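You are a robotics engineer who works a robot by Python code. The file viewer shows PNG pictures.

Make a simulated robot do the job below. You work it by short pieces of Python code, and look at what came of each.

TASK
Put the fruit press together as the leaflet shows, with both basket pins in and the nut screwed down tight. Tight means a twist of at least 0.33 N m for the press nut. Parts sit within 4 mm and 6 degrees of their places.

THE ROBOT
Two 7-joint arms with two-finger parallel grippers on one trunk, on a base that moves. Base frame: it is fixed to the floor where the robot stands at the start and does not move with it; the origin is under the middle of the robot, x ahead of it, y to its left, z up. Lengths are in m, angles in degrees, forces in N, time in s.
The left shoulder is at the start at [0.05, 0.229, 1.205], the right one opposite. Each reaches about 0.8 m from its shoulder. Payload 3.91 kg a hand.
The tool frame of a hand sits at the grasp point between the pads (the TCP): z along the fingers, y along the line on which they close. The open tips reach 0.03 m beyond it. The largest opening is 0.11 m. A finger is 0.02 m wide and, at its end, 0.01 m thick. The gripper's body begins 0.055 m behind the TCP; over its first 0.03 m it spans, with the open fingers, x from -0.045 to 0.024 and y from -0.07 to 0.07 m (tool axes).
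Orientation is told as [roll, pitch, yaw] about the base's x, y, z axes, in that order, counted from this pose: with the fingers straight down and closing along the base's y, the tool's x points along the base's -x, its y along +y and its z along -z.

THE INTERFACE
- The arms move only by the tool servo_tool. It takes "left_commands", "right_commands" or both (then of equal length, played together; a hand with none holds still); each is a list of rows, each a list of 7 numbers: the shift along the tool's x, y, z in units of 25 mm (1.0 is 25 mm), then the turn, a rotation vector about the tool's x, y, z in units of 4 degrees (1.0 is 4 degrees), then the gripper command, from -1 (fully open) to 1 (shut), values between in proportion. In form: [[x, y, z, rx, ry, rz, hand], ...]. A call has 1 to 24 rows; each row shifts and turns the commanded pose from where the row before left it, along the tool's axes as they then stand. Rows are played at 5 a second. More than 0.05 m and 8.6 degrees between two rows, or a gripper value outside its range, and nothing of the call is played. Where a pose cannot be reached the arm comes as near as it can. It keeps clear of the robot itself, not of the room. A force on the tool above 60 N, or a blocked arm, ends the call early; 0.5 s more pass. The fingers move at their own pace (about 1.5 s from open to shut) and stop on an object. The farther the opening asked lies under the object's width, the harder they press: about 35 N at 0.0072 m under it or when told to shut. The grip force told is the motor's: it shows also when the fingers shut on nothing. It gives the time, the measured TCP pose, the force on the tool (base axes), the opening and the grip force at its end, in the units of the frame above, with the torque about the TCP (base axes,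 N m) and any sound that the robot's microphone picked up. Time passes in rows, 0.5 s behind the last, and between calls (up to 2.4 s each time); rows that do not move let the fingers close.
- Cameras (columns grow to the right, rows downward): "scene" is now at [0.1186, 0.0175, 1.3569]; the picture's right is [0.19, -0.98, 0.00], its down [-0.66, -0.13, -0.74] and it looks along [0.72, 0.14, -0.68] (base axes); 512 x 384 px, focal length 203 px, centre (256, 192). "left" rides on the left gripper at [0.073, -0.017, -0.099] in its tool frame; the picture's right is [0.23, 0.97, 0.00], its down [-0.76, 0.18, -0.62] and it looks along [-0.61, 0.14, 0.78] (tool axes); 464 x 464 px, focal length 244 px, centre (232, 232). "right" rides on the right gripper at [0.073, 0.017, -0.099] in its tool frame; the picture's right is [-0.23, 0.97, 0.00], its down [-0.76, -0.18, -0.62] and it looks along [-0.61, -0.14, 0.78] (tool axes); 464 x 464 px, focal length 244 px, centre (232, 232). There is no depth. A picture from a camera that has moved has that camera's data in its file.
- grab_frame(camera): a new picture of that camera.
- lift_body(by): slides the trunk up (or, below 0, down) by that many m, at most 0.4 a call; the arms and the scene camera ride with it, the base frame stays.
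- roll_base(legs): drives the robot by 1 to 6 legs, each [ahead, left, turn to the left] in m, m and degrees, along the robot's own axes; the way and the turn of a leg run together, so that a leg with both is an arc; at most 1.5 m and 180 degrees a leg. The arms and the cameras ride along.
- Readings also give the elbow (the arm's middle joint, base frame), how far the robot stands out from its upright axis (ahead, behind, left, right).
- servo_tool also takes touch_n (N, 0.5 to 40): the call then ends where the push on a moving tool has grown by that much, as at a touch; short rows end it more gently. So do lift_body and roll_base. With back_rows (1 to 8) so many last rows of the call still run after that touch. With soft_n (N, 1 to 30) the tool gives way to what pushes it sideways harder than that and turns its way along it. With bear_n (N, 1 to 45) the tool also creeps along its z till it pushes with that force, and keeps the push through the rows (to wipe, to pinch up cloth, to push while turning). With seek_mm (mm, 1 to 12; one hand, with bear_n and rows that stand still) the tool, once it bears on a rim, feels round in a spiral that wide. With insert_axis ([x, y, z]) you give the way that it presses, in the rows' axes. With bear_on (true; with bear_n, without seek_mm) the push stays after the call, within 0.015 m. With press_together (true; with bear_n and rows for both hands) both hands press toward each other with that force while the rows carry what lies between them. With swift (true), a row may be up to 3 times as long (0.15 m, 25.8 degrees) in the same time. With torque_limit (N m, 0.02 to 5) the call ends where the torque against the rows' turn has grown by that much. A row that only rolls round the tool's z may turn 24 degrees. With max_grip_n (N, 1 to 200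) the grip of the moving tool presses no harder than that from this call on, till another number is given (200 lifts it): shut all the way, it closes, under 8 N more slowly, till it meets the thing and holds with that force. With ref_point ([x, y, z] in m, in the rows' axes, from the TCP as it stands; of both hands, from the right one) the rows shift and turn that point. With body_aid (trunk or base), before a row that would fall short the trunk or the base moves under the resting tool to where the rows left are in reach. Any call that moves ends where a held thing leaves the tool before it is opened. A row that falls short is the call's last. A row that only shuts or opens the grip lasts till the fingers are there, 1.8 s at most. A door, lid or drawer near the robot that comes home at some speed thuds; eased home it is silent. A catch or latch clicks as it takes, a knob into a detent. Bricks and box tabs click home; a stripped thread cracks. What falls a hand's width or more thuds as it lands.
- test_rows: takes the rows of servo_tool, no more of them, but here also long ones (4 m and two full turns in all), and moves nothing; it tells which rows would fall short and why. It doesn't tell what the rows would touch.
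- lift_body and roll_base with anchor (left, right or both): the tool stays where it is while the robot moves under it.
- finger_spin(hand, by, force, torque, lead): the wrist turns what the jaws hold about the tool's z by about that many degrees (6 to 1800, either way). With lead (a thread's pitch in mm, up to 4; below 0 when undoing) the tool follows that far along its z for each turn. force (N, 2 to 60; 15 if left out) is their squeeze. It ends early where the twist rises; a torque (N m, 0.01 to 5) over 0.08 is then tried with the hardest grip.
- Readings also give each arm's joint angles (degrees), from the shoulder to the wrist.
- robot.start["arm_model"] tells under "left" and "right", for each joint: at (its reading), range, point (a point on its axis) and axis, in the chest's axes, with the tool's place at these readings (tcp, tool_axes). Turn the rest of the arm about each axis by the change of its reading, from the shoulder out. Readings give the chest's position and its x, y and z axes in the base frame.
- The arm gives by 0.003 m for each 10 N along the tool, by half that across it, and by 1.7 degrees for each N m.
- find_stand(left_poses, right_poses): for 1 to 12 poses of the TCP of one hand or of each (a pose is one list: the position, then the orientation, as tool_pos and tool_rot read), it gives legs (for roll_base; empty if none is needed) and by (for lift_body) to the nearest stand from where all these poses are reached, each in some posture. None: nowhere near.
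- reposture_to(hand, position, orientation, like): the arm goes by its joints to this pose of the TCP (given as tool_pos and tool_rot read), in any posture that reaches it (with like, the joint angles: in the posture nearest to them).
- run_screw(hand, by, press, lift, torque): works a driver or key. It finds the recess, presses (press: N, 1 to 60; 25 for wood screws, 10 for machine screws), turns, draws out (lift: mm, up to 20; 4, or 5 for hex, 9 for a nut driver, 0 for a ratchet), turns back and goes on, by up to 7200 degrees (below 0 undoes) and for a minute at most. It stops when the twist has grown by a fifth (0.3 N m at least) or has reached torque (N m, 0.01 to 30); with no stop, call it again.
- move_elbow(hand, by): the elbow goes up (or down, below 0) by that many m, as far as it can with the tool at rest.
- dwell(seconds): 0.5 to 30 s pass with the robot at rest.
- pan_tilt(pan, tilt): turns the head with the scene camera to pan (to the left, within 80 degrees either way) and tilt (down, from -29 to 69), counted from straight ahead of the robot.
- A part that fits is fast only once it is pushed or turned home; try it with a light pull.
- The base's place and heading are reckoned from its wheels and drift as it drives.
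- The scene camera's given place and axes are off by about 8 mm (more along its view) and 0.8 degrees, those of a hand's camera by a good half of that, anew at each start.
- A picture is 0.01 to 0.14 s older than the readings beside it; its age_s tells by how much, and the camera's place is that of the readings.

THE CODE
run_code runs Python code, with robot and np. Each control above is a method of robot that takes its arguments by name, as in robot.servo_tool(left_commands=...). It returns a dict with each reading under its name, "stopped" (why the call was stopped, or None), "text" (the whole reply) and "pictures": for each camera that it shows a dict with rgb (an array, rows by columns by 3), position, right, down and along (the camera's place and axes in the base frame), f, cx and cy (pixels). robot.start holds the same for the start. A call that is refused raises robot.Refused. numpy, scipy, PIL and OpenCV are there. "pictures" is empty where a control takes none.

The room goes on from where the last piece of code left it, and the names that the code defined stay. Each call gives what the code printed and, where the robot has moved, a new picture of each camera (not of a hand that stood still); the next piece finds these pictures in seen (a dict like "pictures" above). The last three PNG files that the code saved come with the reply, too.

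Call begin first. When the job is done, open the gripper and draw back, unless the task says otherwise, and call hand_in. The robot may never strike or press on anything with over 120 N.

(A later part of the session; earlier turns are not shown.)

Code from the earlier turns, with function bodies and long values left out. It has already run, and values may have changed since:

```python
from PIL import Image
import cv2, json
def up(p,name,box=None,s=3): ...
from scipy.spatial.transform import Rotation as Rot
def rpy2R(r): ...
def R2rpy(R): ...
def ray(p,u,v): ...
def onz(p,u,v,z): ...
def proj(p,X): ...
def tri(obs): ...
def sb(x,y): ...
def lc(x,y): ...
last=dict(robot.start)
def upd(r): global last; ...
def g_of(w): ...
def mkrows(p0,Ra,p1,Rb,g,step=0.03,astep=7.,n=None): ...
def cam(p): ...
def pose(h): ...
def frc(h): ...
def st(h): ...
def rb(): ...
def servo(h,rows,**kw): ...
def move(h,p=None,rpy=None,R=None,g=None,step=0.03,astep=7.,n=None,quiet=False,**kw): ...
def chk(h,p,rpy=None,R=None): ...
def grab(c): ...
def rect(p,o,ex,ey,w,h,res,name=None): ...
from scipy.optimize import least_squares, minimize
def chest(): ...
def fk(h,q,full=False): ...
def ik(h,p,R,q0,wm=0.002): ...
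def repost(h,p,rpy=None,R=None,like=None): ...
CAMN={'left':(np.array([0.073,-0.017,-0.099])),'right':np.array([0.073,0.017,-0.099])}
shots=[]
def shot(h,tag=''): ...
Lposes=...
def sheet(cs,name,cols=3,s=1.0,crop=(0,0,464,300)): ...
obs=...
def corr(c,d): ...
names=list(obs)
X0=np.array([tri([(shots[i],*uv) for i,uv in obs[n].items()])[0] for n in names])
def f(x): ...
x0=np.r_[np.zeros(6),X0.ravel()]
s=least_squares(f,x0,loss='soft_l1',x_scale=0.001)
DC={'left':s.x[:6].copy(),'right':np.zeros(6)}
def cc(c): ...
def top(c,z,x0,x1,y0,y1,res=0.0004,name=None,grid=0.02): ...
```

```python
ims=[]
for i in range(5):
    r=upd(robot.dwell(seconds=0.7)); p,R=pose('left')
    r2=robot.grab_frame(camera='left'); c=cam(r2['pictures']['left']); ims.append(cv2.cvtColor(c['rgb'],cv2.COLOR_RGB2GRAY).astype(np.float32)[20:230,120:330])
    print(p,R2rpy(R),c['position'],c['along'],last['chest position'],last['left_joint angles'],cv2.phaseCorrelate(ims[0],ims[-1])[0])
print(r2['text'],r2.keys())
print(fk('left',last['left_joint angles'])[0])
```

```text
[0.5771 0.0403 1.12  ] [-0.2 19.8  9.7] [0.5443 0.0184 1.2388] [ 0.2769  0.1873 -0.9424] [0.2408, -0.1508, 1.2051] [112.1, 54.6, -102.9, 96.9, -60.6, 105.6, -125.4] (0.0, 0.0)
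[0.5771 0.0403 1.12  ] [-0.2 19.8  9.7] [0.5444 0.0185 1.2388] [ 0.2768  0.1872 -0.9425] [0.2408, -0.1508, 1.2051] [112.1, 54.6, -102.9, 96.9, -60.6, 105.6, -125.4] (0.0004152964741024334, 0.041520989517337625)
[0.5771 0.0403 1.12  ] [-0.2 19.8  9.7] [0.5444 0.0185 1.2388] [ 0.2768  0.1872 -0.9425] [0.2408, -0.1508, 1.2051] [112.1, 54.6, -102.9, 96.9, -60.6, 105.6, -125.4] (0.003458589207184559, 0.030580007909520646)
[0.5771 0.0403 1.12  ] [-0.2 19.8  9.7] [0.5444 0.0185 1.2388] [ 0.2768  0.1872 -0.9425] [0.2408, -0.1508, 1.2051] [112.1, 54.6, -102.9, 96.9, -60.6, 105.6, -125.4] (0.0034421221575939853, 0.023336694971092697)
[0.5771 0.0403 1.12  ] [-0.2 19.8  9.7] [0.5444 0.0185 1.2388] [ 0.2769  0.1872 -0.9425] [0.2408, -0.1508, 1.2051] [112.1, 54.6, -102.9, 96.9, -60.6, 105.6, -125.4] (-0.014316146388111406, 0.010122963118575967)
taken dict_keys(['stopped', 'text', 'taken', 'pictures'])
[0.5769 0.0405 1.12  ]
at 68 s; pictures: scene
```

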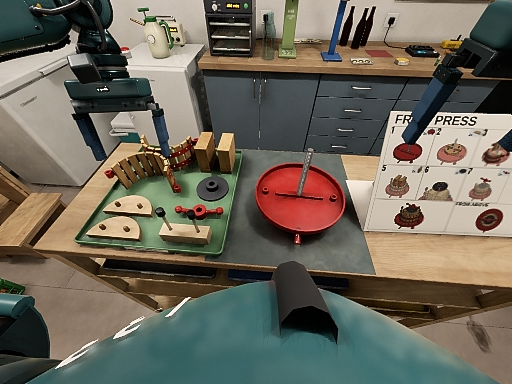

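```python
from scipy.ndimage import map_coordinates, gaussian_filter
def nomB(h):
    c=robot.start['pictures'][h]; R=rpy2R(robot.start[h+'_tool_rot'])
    B=R.T@np.stack([c['right'],c['down'],c['along']],1); u,_,vt=np.linalg.svd(B); return u@vt
MB={h:nomB(h) for h in('left','right')}
def mk(c,d=None,e=None):
    h=c['h']; d=DC[h] if d is None else d
    p,R=c['tp'],c['tR']
    if e is None: e=c.get('e')
    if e is not None: p=p+e[:3]; R=Rot.from_rotvec(e[3:]).as_matrix()@R
    B=R@MB[h]@Rot.from_rotvec(d[3:6]).as_matrix()
    return dict(rgb=c['rgb'],f=c['f'],cx=c['cx']-0.5,cy=c['cy']-0.5,position=p+R@(CAMN[h]+d[:3]),right=B[:,0],down=B[:,1],along=B[:,2])
cc=mk
def shot(h,tag=''):
    upd(robot.dwell(seconds=0.5))
    r=robot.grab_frame(camera=h); c=cam(r['pictures'][h])
    p,R=pose(h); c['tp']=p;c['tR']=R;c['h']=h;c['tag']=tag;c['w']=last[h+'_width'];c['fk']=fk(h,last[h+'_joint angles']);c['i']=len(shots)
    shots.append(c); return c
for i,c in enumerate(shots): c['i']=i
MASK={}
m=np.zeros((464,464),np.uint8)
for poly in([(0,228),(24,231),(82,176),(97,175),(116,153),(135,156),(135,190),(97,250),(336,287),(307,220),(321,195),(335,197),(352,225),(364,228),(404,290),(464,340),(464,464),(0,464)],): cv2.fillPoly(m,[np.array(poly)],1)
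MASK['left']=cv2.dilate(m,np.ones((9,9),np.uint8))
m=np.zeros((464,464),np.uint8)
cv2.fillPoly(m,[np.array([(0,335),(35,297),(48,294),(92,231),(106,226),(122,199),(137,197),(150,222),(121,288),(364,248),(326,187),(326,157),(346,153),(364,173),(382,175),(445,233),(464,240),(464,464),(0,464)])],1)
MASK['right']=cv2.dilate(m,np.ones((9,9),np.uint8))
def circ(cx,cy,z,r,n=40,a0=0,a1=360):
    a=np.radians(np.linspace(a0,a1,n,endpoint=(a1-a0<360)))
    return np.stack([cx+r*np.cos(a),cy+r*np.sin(a),z+0*a],1),np.stack([-np.sin(a),np.cos(a),0*a],1)
def seg(a,b,n=12,m=0.1):
    a=np.array(a,float);b=np.array(b,float);t=np.linspace(m,1-m,n)[:,None]
    return a+(b-a)*t,np.tile((b-a)/np.linalg.norm(b-a),(n,1))
def cat(l): return np.vstack([a for a,b in l]),np.vstack([b for a,b in l])
def findedges(c,X,T,rng,thr=6,mask=True,sign=None):
    k=mk(c) if 'tp' in c else c
    uv=proj(k,X); t=proj(k,X+T*1e-4)-uv; t/=np.linalg.norm(t,axis=1)[:,None]+1e-12; n=np.stack([t[:,1],-t[:,0]],1)
    if 'f32' not in c: c['f32']=gaussian_filter(c['rgb'].astype(np.float32),(0.6,0.6,0))
    s_=np.arange(-rng-0.5,rng+0.51,0.25)
    prof=0
    for o in(-1,0,1):
        Pp=uv[:,None]+s_[None,:,None]*n[:,None]+o*t[:,None]
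        prof=prof+np.stack([map_coordinates(c['f32'][...,j],[Pp[...,1],Pp[...,0]],order=1,mode='nearest') for j in range(3)],-1)/3
    d=prof[:,4:]-prof[:,:-4]; g=np.linalg.norm(d,axis=-1); sc=s_[2:-2]
    gw=g*np.exp(-0.5*(sc/(rng*1.0))**2)
    ismax=np.zeros_like(g,bool); ismax[:,1:-1]=(g[:,1:-1]>=g[:,2:])&(g[:,1:-1]>=g[:,:-2])
    j=np.argmax(gw*ismax,1); ii=np.arange(len(X)); jj=np.clip(j,1,g.shape[1]-2)
    a,b,cq=g[ii,jj-1],g[ii,jj],g[ii,jj+1]; off=sc[jj]+0.25*np.clip(0.5*(a-cq)/(a-2*b+cq-1e-9),-1,1)
    H,W=c['rgb'].shape[:2]
    ok=(b>thr)&ismax[ii,jj]&(uv[:,0]>3)&(uv[:,0]<W-4)&(uv[:,1]>3)&(uv[:,1]<H-4)&((X-k['position'])@k['along']>0.03)
    if mask and 'h' in c:
        M=c.get('mask',MASK[c['h']])
        ok&=M[np.clip(uv[:,1],0,H-1).astype(int),np.clip(uv[:,0],0,W-1).astype(int)]==0
    return ok,uv+n*off[:,None],n
def draw(c,X,name=None,box=None,s=3,col=(0,255,255),extra=None):
    k=mk(c) if 'tp' in c else c
    box=box or (0,0,464,300)
    im=np.array(Image.fromarray(c['rgb']).crop(box).resize((int((box[2]-box[0])*s),int((box[3]-box[1])*s)),Image.BICUBIC))
    if X is not None:
        X=np.atleast_2d(X); X=X[(X-k['position'])@k['along']>0.01]
        for u,v in proj(k,X): cv2.circle(im,(int((u+0.5-box[0])*s),int((v+0.5-box[1])*s)),1,col,-1)
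    if name: Image.fromarray(im).save(name)
    return im
def efit(model,x0,cs,rngs=(4,2.5,1.5),calib=None,per=False,prior=None,thr=6,sp=0.0004,sr=0.0015,verbose=True):
    x=np.array(x0,float); nx=len(x); x00=x.copy()
    for rng in rngs:
        E=[]
        for c in cs:
            X,T=model(x,c); ok,q,n=findedges(c,X,T,rng,thr); E.append((ok,q[ok],n[ok]))
        def un(y):
            d={h:DC[h] for h in DC}; o=nx
            for h in (calib or []): d[h]=y[o:o+6]; o+=6
            es=[y[o+6*i:o+6*i+6] for i in range(len(cs))] if per else [c.get('e') for c in cs]
            return d,es
        def f(y):
            d,es=un(y); out=[]
            for c,e,(ok,q,n) in zip(cs,es,E):
                k=mk(c,d[c['h']],e) if 'tp' in c else c
                out.append(((proj(k,model(y[:nx],c)[0][ok])-q)*n).sum(1))
            return np.concatenate(out)
        def g(y):
            d,es=un(y); r=f(y); r=np.sign(r)*np.sqrt(np.log1p((r/0.5)**2))*0.5
            out=[r]
            if prior is not None: out.append((y[:nx]-x00)/np.array(prior)*0.5)
            for h in(calib or []): out.append(d[h]/np.r_[[.005]*3,[.01]*3])
            if per:
                for e in es: out.append(e/np.r_[[sp]*3,[sr]*3]*0.8)
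            return np.concatenate(out)
        y0=np.concatenate([x]+[DC[h] for h in(calib or [])]+([c.get('e',np.zeros(6)) for c in cs] if per else []))
        s=least_squares(g,y0,x_scale=0.001,max_nfev=12); x=s.x[:nx]; d,es=un(s.x)
        for h in(calib or []): DC[h]=d[h].copy()
        if per:
            for c,e in zip(cs,es): c['e']=e.copy()
        r=f(s.x)
        if verbose: print('rng',rng,'n',len(r),'med',np.round(np.median(abs(r)),3),'inl',np.round(np.mean(abs(r)<1),2))
    return x
del obs['b1L'][5], obs['b2R'][7]
def f(x):
    cs=[mk(c,x[:6]) for c in shots]; out=[x[:3]/0.005,x[3:6]/0.01]
    for k,n in enumerate(names):
        for i,uv in obs[n].items(): out.append(proj(cs[i],x[6+3*k:9+3*k])+0.5-uv)
    return np.concatenate(out)
s=least_squares(f,x0,loss='soft_l1',x_scale=0.001); print(np.std(s.fun),s.x[:3]*1000,np.degrees(s.x[3:6]))
for k,n in enumerate(names): print(n,s.x[6+3*k:9+3*k])
DC['left']=s.x[:6].copy()
top(shots[3],0.882,0.5,0.8,-0.12,0.28,name='a.png'); top(shots[10],0.882,0.46,0.76,-0.12,0.28,name='b.png');
```

```text
0.8328865066946847 [-1.8719  2.9335 -1.8954] [-0.1362 -0.3162  0.2303]
nut [ 0.5957 -0.0379  0.8866]
plate [ 0.6939 -0.0513  0.8905]
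b1R [0.5004 0.0926 0.8837]
b1L [0.5013 0.231  0.8857]
b2R [0.5745 0.0916 0.8778]
b2L [0.5732 0.2296 0.8864]
at 68 s; pictures: a.png, b.png
```

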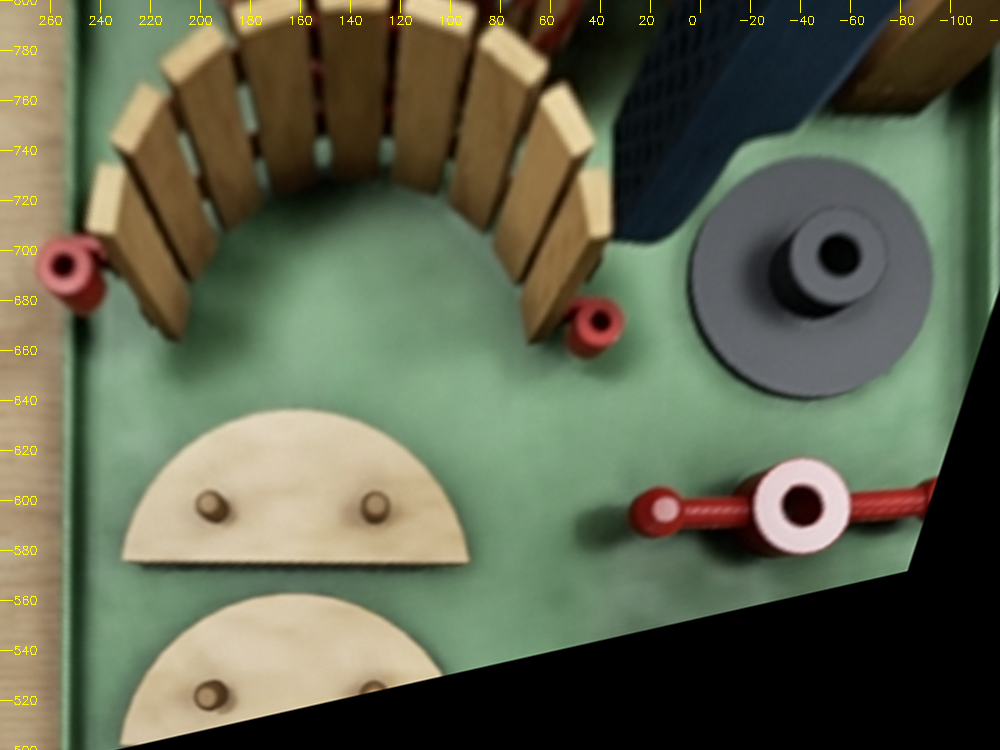

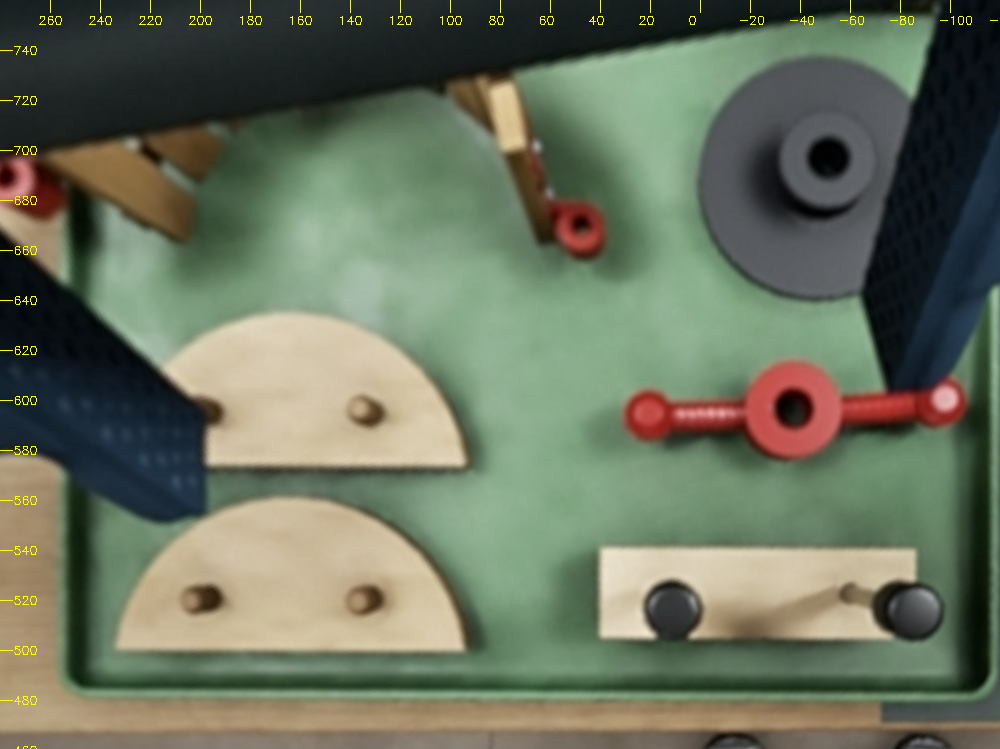

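```python
def rot2(a): a=np.radians(a); return np.array([[np.cos(a),-np.sin(a),0],[np.sin(a),np.cos(a),0],[0,0,1]])
def place(XT,x,y,a): R=rot2(a); return XT[0]@R.T+[x,y,0],XT[1]@R.T
def rectg(x0,x1,y0,y1,z,n=6,m=0.2):
    return cat([seg([x0,y0,z],[x1,y0,z],n,m),seg([x1,y0,z],[x1,y1,z],n,m),seg([x1,y1,z],[x0,y1,z],n,m),seg([x0,y1,z],[x0,y0,z],n,m)])
def board(x,y,a,z,r,off):
    hw=np.sqrt(r*r-off*off)
    return place(cat([circ(0,0,z,r,30,-78,78),seg([off,-hw,z],[off,hw,z],20,0.06)]),x,y,a*1000)
def mtray(x,c):
    return cat([board(x[0],x[1],x[2],x[6],x[7],x[8]),board(x[3],x[4],x[5],x[6],x[7],x[8]),
      circ(x[9],x[10],x[11],x[12],40),circ(x[9],x[10],x[13],x[14],20),
      circ(x[15],x[16],x[17],x[18],20),circ(x[15],x[16],x[17],x[19],14)])
xt0=[.4925,.162,0,.566,.161,0,.882,.070,.008, .686,-.042,.868,.049,.8905,.0085, .5957,-.038,.8866,.019,.008]
xt0[9:11]=[.6939,-.0513]
print(onz(mk(shots[3]),66,130,.868))
Image.fromarray(np.vstack([draw(shots[i],mtray(xt0,None)[0],s=2.5,box=(0,0,464,250)) for i in(3,7)])).save('a.png')
```

```text
[ 0.6911 -0.0525  0.868 ]
at 68 s; pictures: a.png
```

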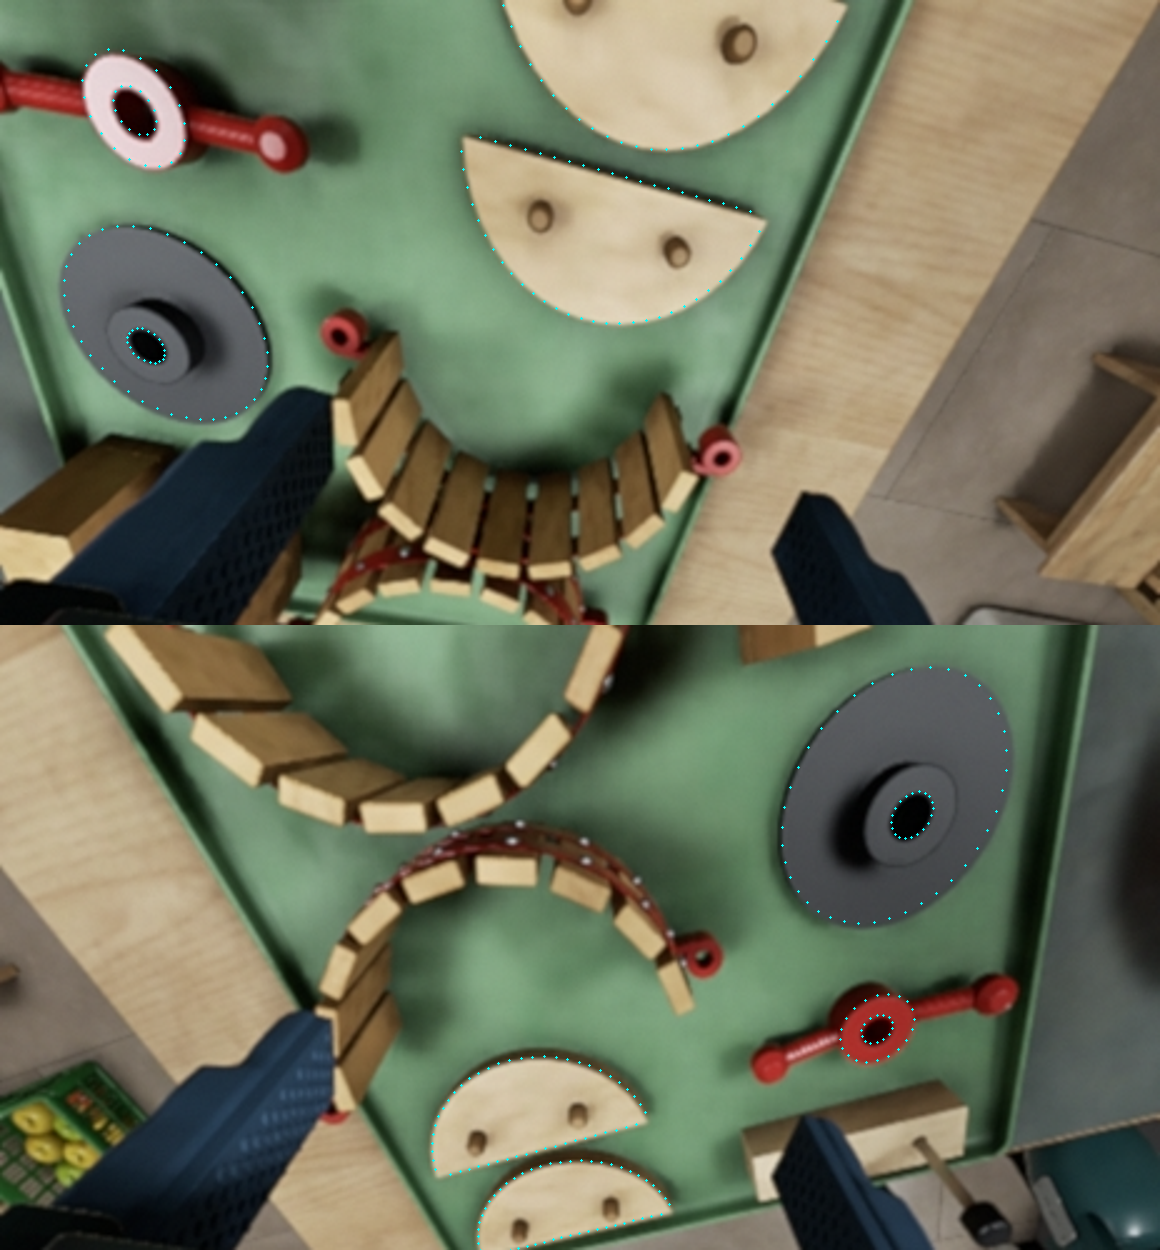

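```python
def T3(*o):
    X,e=tri([(mk(shots[i]),u/s_+x0_-0.5,v/s_+y0_-0.5) for (i,s_,x0_,y0_),(u,v) in o]); return X,e
v4=(4,3,0,0);v7=(7,3,0,0);v0=(0,3.5,0,30)
a4=[(596,224),(612,326),(658,405),(715,463),(785,492),(862,497),(938,474)];a7=[(810,433),(768,365),(697,315),(608,295),(520,308),(450,352),(406,415)]
for a,b in zip(a4,a7): print(T3((v4,a),(v7,b)))
b4=[(496,638),(520,590),(568,549),(637,526),(709,526),(779,549),(826,592),(853,641),(856,690)];b7=[(712,50),(646,150),(565,208),(472,232),(375,208),(272,150),(172,50)]
for a,b in zip(b4[1:],b7): print(T3((v4,a),(v7,b)))
print('lowlug',T3((v4,(566,143)),(v7,(845,400)),(v0,(446,635))))
print('highlug',T3((v4,(1136,314)),(v0,(872,773))))
print('pegs',T3((v7,(695,590)),(v0,(665,525))),T3((v7,(570,627)),(v0,(820,560))))
up(shots[2],'a.png',(0,0,464,290),3);up(shots[1],'b.png',(80,50,400,290),4);up(shots[9],'c.png',(0,0,400,280),3.5)
```

```text
(array([0.6775, 0.0644, 0.9565]), [[0.4, 0.1], [0.4, -0.1]])
(array([0.7024, 0.0728, 0.9569]), [[0.3, 0.1], [0.3, -0.1]])
(array([0.7224, 0.0904, 0.9561]), [[-0.3, -0.1], [-0.3, 0.1]])
(array([0.7357, 0.1131, 0.9593]), [[0.1, 0.0], [0.1, -0.0]])
(array([0.7403, 0.1391, 0.9592]), [[0.1, 0.0], [0.1, -0.0]])
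(array([0.7357, 0.1649, 0.9598]), [[-0.3, -0.1], [-0.4, 0.1]])
(array([0.7228, 0.1881, 0.9581]), [[-0.0, -0.0], [-0.0, 0.0]])
(array([0.7758, 0.0645, 0.999 ]), [[6.4, 2.1], [10.0, -1.7]])
(array([0.7631, 0.0801, 0.9925]), [[9.3, 4.2], [13.9, -1.3]])
(array([0.7571, 0.1019, 0.9816]), [[10.3, 5.7], [15.4, -0.9]])
(array([0.7583, 0.1274, 0.9707]), [[10.5, 7.0], [16.9, -0.6]])
(array([0.7713, 0.1573, 0.9494]), [[8.5, 6.0], [14.9, -0.7]])
(array([0.793 , 0.1848, 0.9339]), [[6.7, 4.9], [13.2, -0.7]])
(array([0.8242, 0.2093, 0.9144]), [[4.2, 2.9], [9.3, -0.6]])
lowlug (array([0.6646, 0.0458, 0.8999]), [[-0.2, 0.2], [0.0, 0.1], [0.1, -0.0]])
highlug (array([0.6645, 0.2326, 0.9425]), [[-0.8, -0.6], [0.5, 0.4]])
pegs (array([0.596 , 0.1299, 0.8929]), [[-0.3, 0.0], [-0.3, -0.1]]) (array([0.5961, 0.1939, 0.8959]), [[0.1, -0.0], [0.1, 0.1]])
at 68 s; pictures: a.png, b.png, c.png
```

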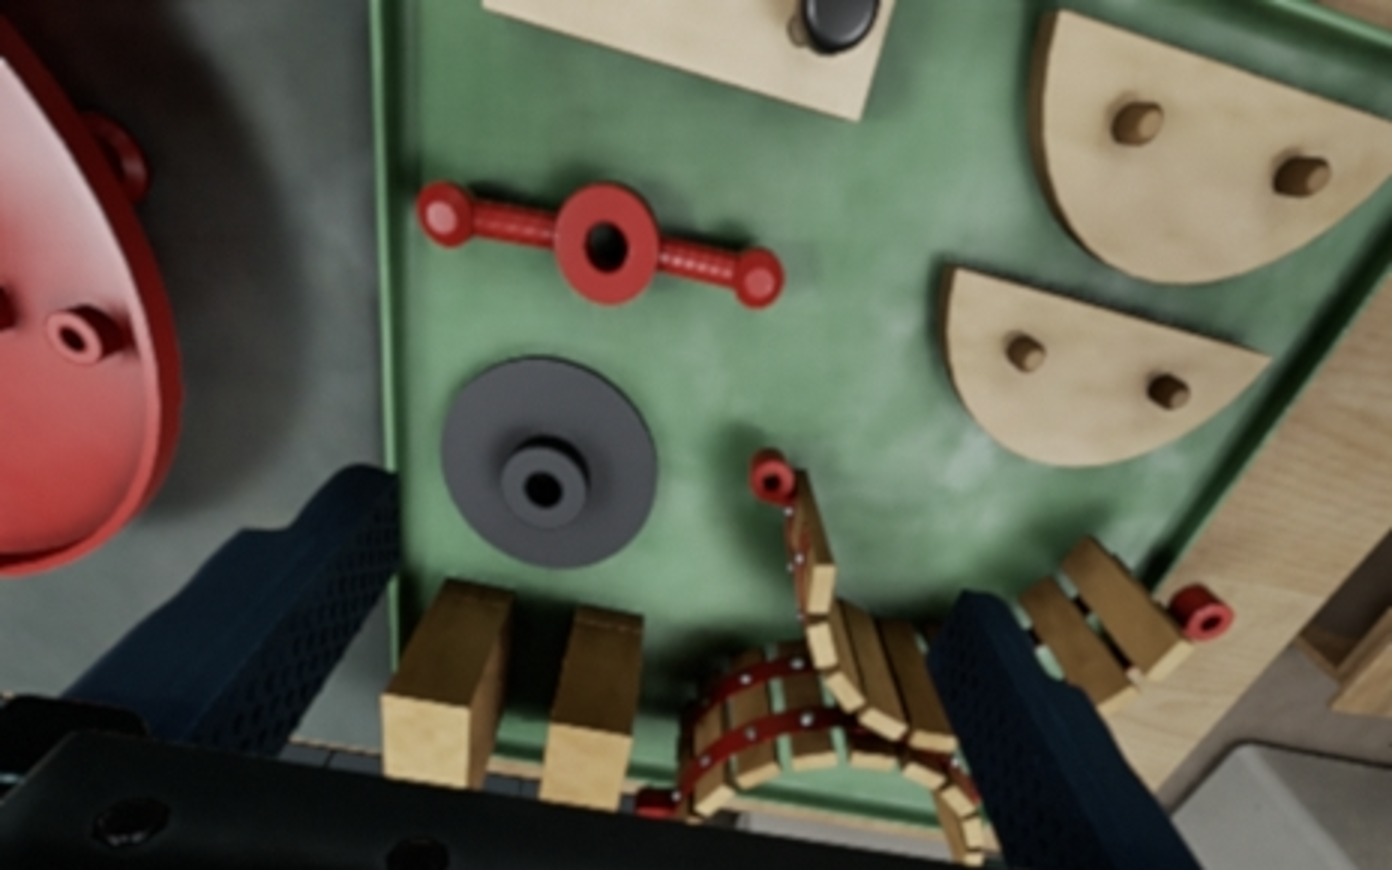

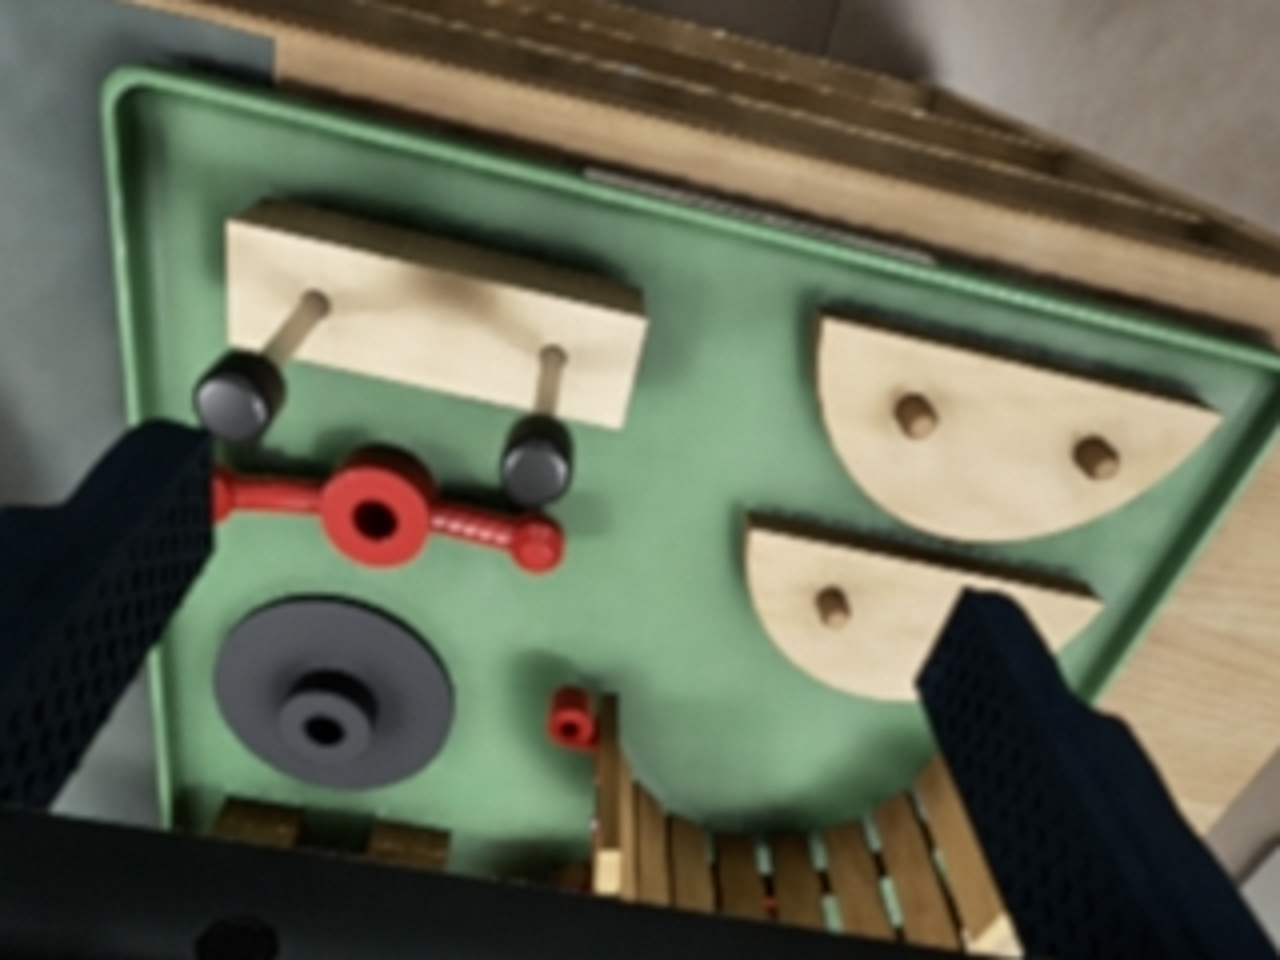

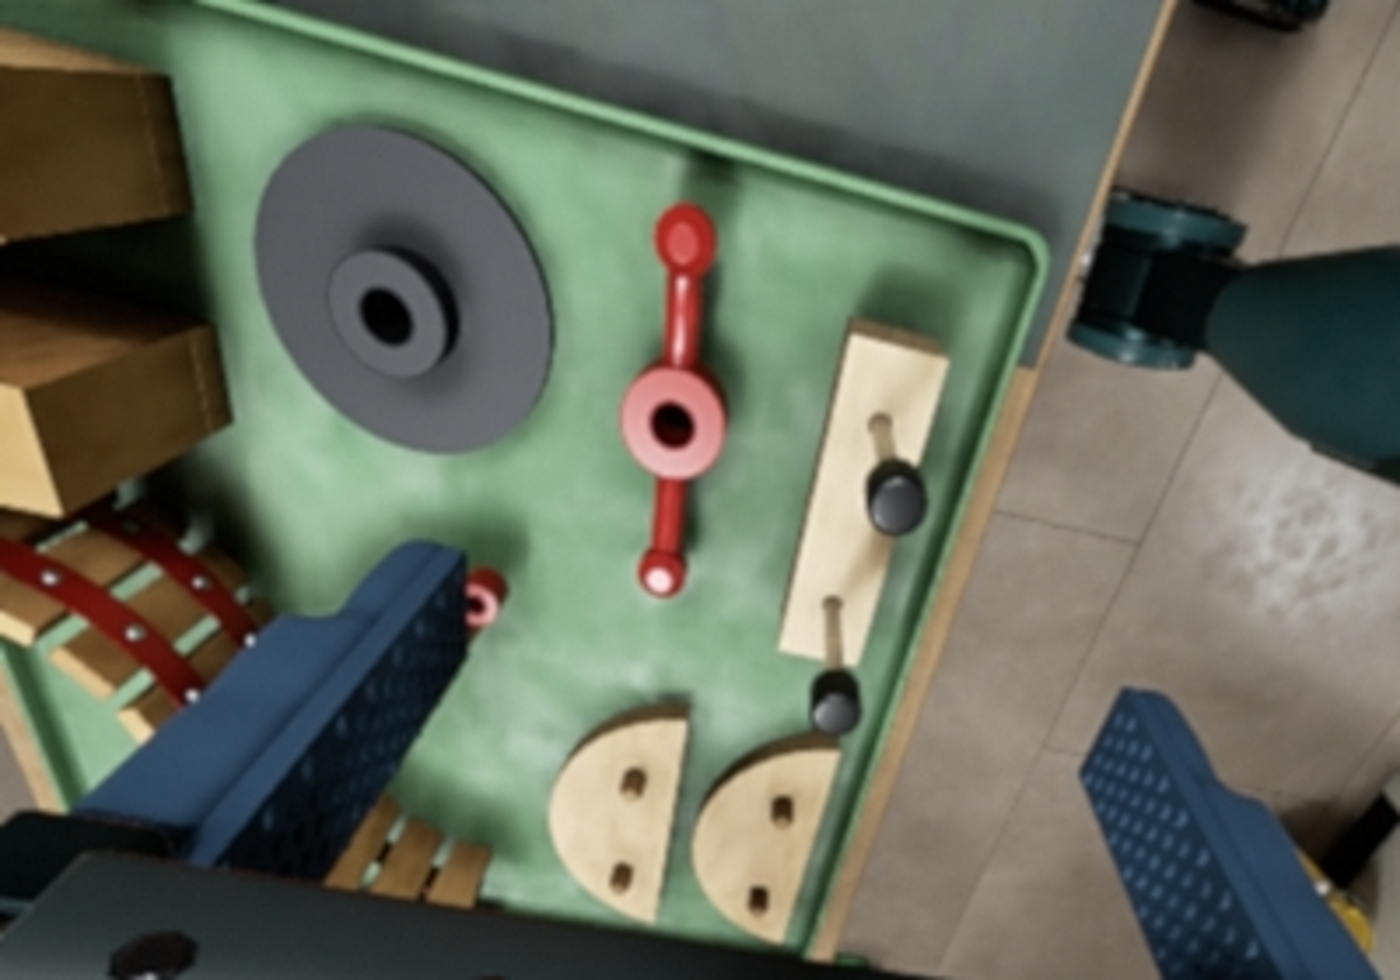

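```python
for a,b in zip(b4[2:],b7): print(T3((v4,a),(v7,b)))
v2=(2,3,0,0);v1=(1,4,80,50);v9=(9,3.5,0,0)
print('blocks',T3((v4,(45,408)),(v2,(384,694))),T3((v4,(166,431)),(v2,(471,708))),T3((v4,(276,459)),(v2,(549,725)),(v9,(24,388))))
print(T3((v2,(631,737)),(v9,(61,514))),onz(mk(shots[4]),395/3-.5,684/3-.5,0.96))
print('holder',T3((v1,(228,220)),(v9,(949,359))),T3((v1,(622,429)),(v9,(779,649)),(v2,(860,120))))
print('pins',T3((v1,(233,404)),(v9,(898,504))),T3((v1,(535,469)),(v9,(836,712))),T3((v1,(316,303)),(v9,(880,425))),T3((v1,(553,357)),(v9,(832,604))))
```

```text
(array([0.7782, 0.0688, 0.9604]), [[0.3, 0.1], [0.4, -0.1]])
(array([0.7645, 0.0913, 0.9588]), [[-0.1, -0.0], [-0.1, 0.0]])
(array([0.759 , 0.1166, 0.9582]), [[0.1, 0.1], [0.2, -0.1]])
(array([0.7615, 0.1434, 0.9592]), [[0.1, 0.0], [0.2, -0.0]])
(array([0.7743, 0.1657, 0.96  ]), [[0.1, 0.0], [0.1, -0.0]])
(array([0.7933, 0.1839, 0.9599]), [[0.3, 0.2], [0.6, -0.1]])
(array([0.8172, 0.1947, 0.9589]), [[0.6, 0.3], [1.1, -0.2]])
blocks (array([ 0.7648, -0.0989,  0.9627]), [[0.3, -0.2], [-0.2, 0.2]]) (array([ 0.7641, -0.0631,  0.9627]), [[0.1, -0.1], [-0.1, 0.1]]) (array([ 0.7646, -0.0291,  0.964 ]), [[-0.2, -0.7], [0.6, -0.1], [-1.3, -0.6]])
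(array([0.7624, 0.0056, 0.9662]), [[0.0, 0.3], [0.5, -0.1]]) [0.8566 0.0055 0.96  ]
holder (array([ 0.5074, -0.0812,  0.9005]), [[-0.5, -0.7], [-0.6, 0.4]]) (array([0.5415, 0.038 , 0.9009]), [[-0.7, -0.8], [-0.3, 0.4], [0.3, 0.5]])
pins (array([ 0.5243, -0.0562,  0.9808]), [[-0.4, -0.5], [-0.4, 0.3]]) (array([0.5248, 0.0132, 0.9813]), [[-0.2, -0.3], [-0.2, 0.2]]) (array([ 0.5243, -0.0563,  0.9013]), [[-0.3, -0.4], [-0.4, 0.2]]) (array([0.5247, 0.0135, 0.9005]), [[-0.3, -0.5], [-0.4, 0.3]])
at 68 s; pictures: none, as the robot has not moved
```

```python
def basket(x,y,a,z,r,w=0.0225,t=0.008,n=4):
    l=[]
    for k in range(9):
        l.append(place(cat([seg([r-t/2,-w/2,z],[r-t/2,w/2,z],n,0.2),seg([r+t/2,-w/2,z],[r+t/2,w/2,z],n,0.2),seg([r-t/2,w/2,z],[r+t/2,w/2,z],1,0.5),seg([r-t/2,-w/2,z],[r+t/2,-w/2,z],1,0.5)]),0,0,-80+20*k))
    return place(cat(l),x,y,a*1000)
def block(x,y,a,z,L,W): return place(rectg(-L/2,L/2,-W/2,W/2,z),x,y,a*1000)
def mtray2(x,c):
    return cat([mtray(x,c),basket(x[20],x[21],x[22],x[26],x[27],x[28],x[29]),basket(x[23],x[24],x[25],x[26],x[27],x[28],x[29]),
      block(x[30],x[31],x[32],x[36],x[37],x[38]),block(x[33],x[34],x[35],x[36],x[37],x[38]),block(*x[39:45])])
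xt=np.r_[xt0,[.6645,.139,0,.835,.121,.1835,.959,.076,.0225,.008],[.809,-.081,0,.809,-.012,0,.9635,.090,.035],[.5245,-.0215,0,.9007,.035,.12]]
xt=efit(mtray2,xt,shots[:11],rngs=(3,2),calib=['left'])
xt=efit(mtray2,xt,shots[:11],rngs=(2,1.2),calib=['left'],per=True)
def prt(x):
    print('board1',x[0:3],'board2',x[3:6],'z,r,off',x[6:9]);print('plate',x[9:15],'nut',x[15:20]);print('bA',x[20:23],'bB',x[23:26],x[26:30]);print('blk',x[30:33],x[33:36],x[36:39],'holder',x[39:45])
prt(xt); print(DC['left'][:3]*1000,np.degrees(DC['left'][3:]))
for c in shots: print(np.round(c['e'][:3]*1000,2),np.round(np.degrees(c['e'][3:]),2))
Image.fromarray(np.vstack([draw(shots[i],mtray2(xt,None)[0],s=2.5,box=(0,0,464,250)) for i in(4,7)])).save('a.png')
```

```text
rng 3 n 2919 med 0.285 inl 0.95
rng 2 n 2918 med 0.275 inl 0.96
rng 2 n 2919 med 0.148 inl 0.98
rng 1.2 n 2893 med 0.143 inl 0.99
board1 [ 0.4914  0.1625 -0.0002] board2 [ 0.5651  0.1621 -0.0003] z,r,off [0.8839 0.0702 0.0092]
plate [ 0.6935 -0.0507  0.8744  0.0497  0.8923  0.0083] nut [ 0.596  -0.0373  0.8902  0.0188  0.0078]
bA [ 0.6646  0.1386 -0.0001] bB [0.8343 0.1199 0.1827] [0.9605 0.0759 0.0209 0.0083]
blk [ 0.8083 -0.0811 -0.0003] [ 0.8088 -0.0114 -0.0001] [0.9657 0.0907 0.036 ] holder [ 0.5243 -0.0219 -0.0003  0.9014  0.0344  0.1199]
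[-0.9691  3.077  -2.267 ] [-0.2291 -0.4339  0.2374]
[ 0.2  -0.01 -0.45] [ 0.05  0.02 -0.01]
[-0.21 -0.26 -0.2 ] [-0.08  0.04  0.01]
[0.1  0.33 0.55] [ 0.06 -0.03  0.03]
[-0.41  0.46  0.95] [-0.06  0.03  0.11]
[ 0.26 -0.21  0.04] [-0.   -0.03 -0.04]
[-0.2  -0.15  0.06] [ 0.04  0.06 -0.01]
[ 0.18  0.43 -0.75] [ 0.05 -0.05 -0.04]
[-0.16 -0.48  0.08] [-0.04  0.04 -0.01]
[ 0.14  0.27 -0.27] [ 0.02 -0.04 -0.04]
[-0.1   0.06 -0.13] [0.01 0.04 0.02]
[ 0.2  -0.43  0.12] [-0.07 -0.04  0.  ]
at 68 s; pictures: a.png
```

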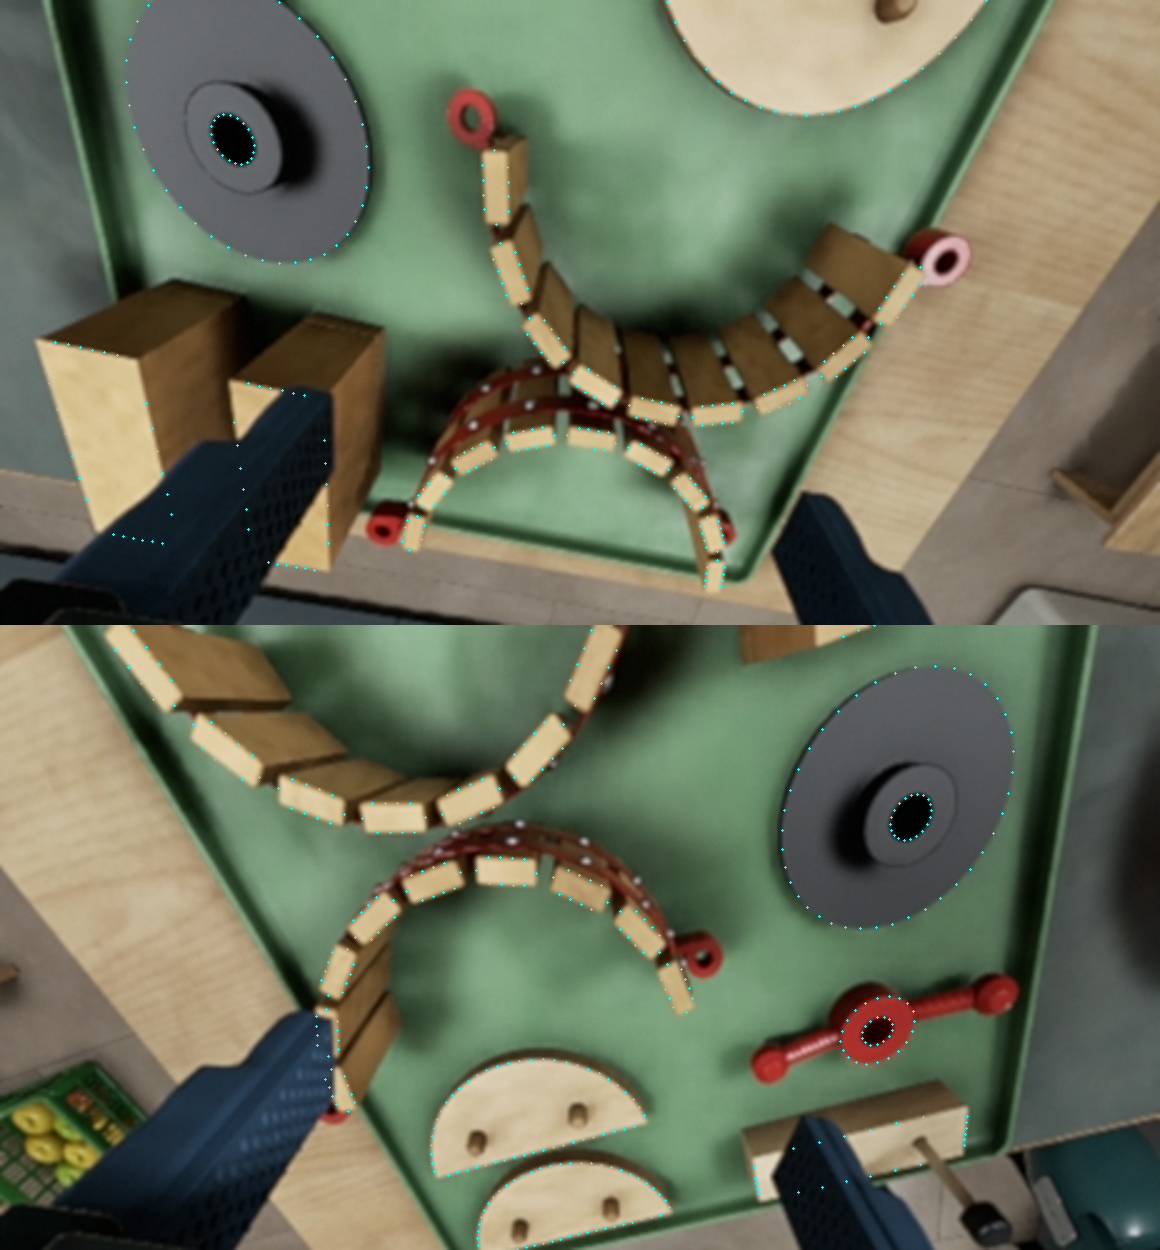

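```python
r=move('left',[.52,.12,1.15],[0,0,0],quiet=True)
i0=len(shots)
for p,rpy in [([.56,-.38,1.16],[0,0,0]),([.62,-.25,1.14],[0,0,0]),([.66,-.33,1.14],[0,10,-45]),([.66,-.22,1.14],[0,0,-90]),([.66,-.30,1.16],[0,0,-135]),([.66,-.30,1.16],[0,0,-180]),([.66,-.34,1.17],[0,0,-250]),([.58,-.32,1.16],[0,0,-135]),([.56,-.30,1.14],[0,15,0]),([.58,-.34,1.15],[0,0,35])]:
    r=move('right',p,rpy,quiet=True)
    c=shot('right','press'); st('right')
    if r['stopped']: break
sheet(shots[i0:],'a.png'); print(i0)
```

```text
right t 71.3 pos [ 0.5605 -0.3799  1.16  ] rpy [ 0.2  0.1 -0.2] F [-1.2  0.8 -0.2] T [ 0.01 -0.   -0.02] w 0.1099 gf 0.0 J [129.2, 38.9, -109.9, 109.8, -59.8, 86.3, -116.0] stop None
right t 73.2 pos [ 0.6194 -0.2506  1.1403] rpy [-0.3 -0.1  0.3] F [ 0.  -0.8 -0.1] T [0.02 0.   0.02] w 0.1099 gf 0.0 J [120.4, 13.4, -107.3, 86.5, -60.0, 83.5, -114.2] stop None
right t 75.5 pos [ 0.6611 -0.3311  1.1388] rpy [  0.   10.  -45.1] F [0.1 0.9 0.4] T [-0.04  0.01  0.04] w 0.1099 gf 0.2 J [120.1, 22.9, -114.6, 79.1, -50.6, 84.1, -87.7] stop None
right t 77.8 pos [ 0.6592 -0.2192  1.1412] rpy [  0.3   0.  -90.1] F [-0.2  0.2  0.2] T [ 0.02 -0.01 -0.01] w 0.1099 gf 0.0 J [125.3, 1.2, -120.7, 71.1, -46.5, 78.5, -35.2] stop None
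right t 80.0 pos [ 0.6601 -0.3003  1.1613] rpy [   0.     0.1 -134.8] F [ 0.4 -0.1  0.3] T [ 0.01 -0.    0.04] w 0.1099 gf 0.0 J [131.7, 11.9, -126.8, 79.4, -44.1, 77.6, 2.5] stop None
right t 82.4 pos [ 0.6599 -0.3008  1.1592] rpy [ -0.1  -0.1 179.8] F [-0.1  0.7  0.5] T [-0.04 -0.02 -0.03] w 0.1099 gf 0.0 J [131.7, 11.9, -127.0, 79.6, -43.9, 77.5, 48.1] stop None
right t 85.3 pos [ 0.659  -0.3387  1.1707] rpy [ -0.1   0.  110. ] F [-0.9  0.6 -0.6] T [ 0.03  0.03 -0.01] w 0.1099 gf 0.1 J [133.0, 17.8, -126.7, 82.1, -46.3, 79.6, 115.8] stop None
right t 89.5 pos [ 0.5817 -0.3209  1.1597] rpy [  -0.1    0.  -134.9] F [-0.9  0.   0.7] T [-0.   -0.03 -0.01] w 0.1099 gf 0.1 J [125.3, 27.7, -106.8, 101.0, -59.4, 85.6, 21.7] stop None
right t 94.4 pos [ 0.5602 -0.2988  1.1419] rpy [-0.3 15.1 -0.1] F [-0.2 -0.1  0.6] T [-0.03 -0.04  0.  ] w 0.1099 gf 0.0 J [104.9, 24.2, -87.2, 94.6, -61.0, 102.5, -106.3] stop None
right t 96.5 pos [ 0.5793 -0.3421  1.1477] rpy [ 0.   0.2 35. ] F [ 0.1  0.6 -0.1] T [ 0.01  0.01 -0.02] w 0.1099 gf 0.1 J [104.1, 33.2, -83.0, 104.3, -74.4, 101.2, -142.3] stop None
11
at 96 s; pictures: scene, right, left, a.png
```

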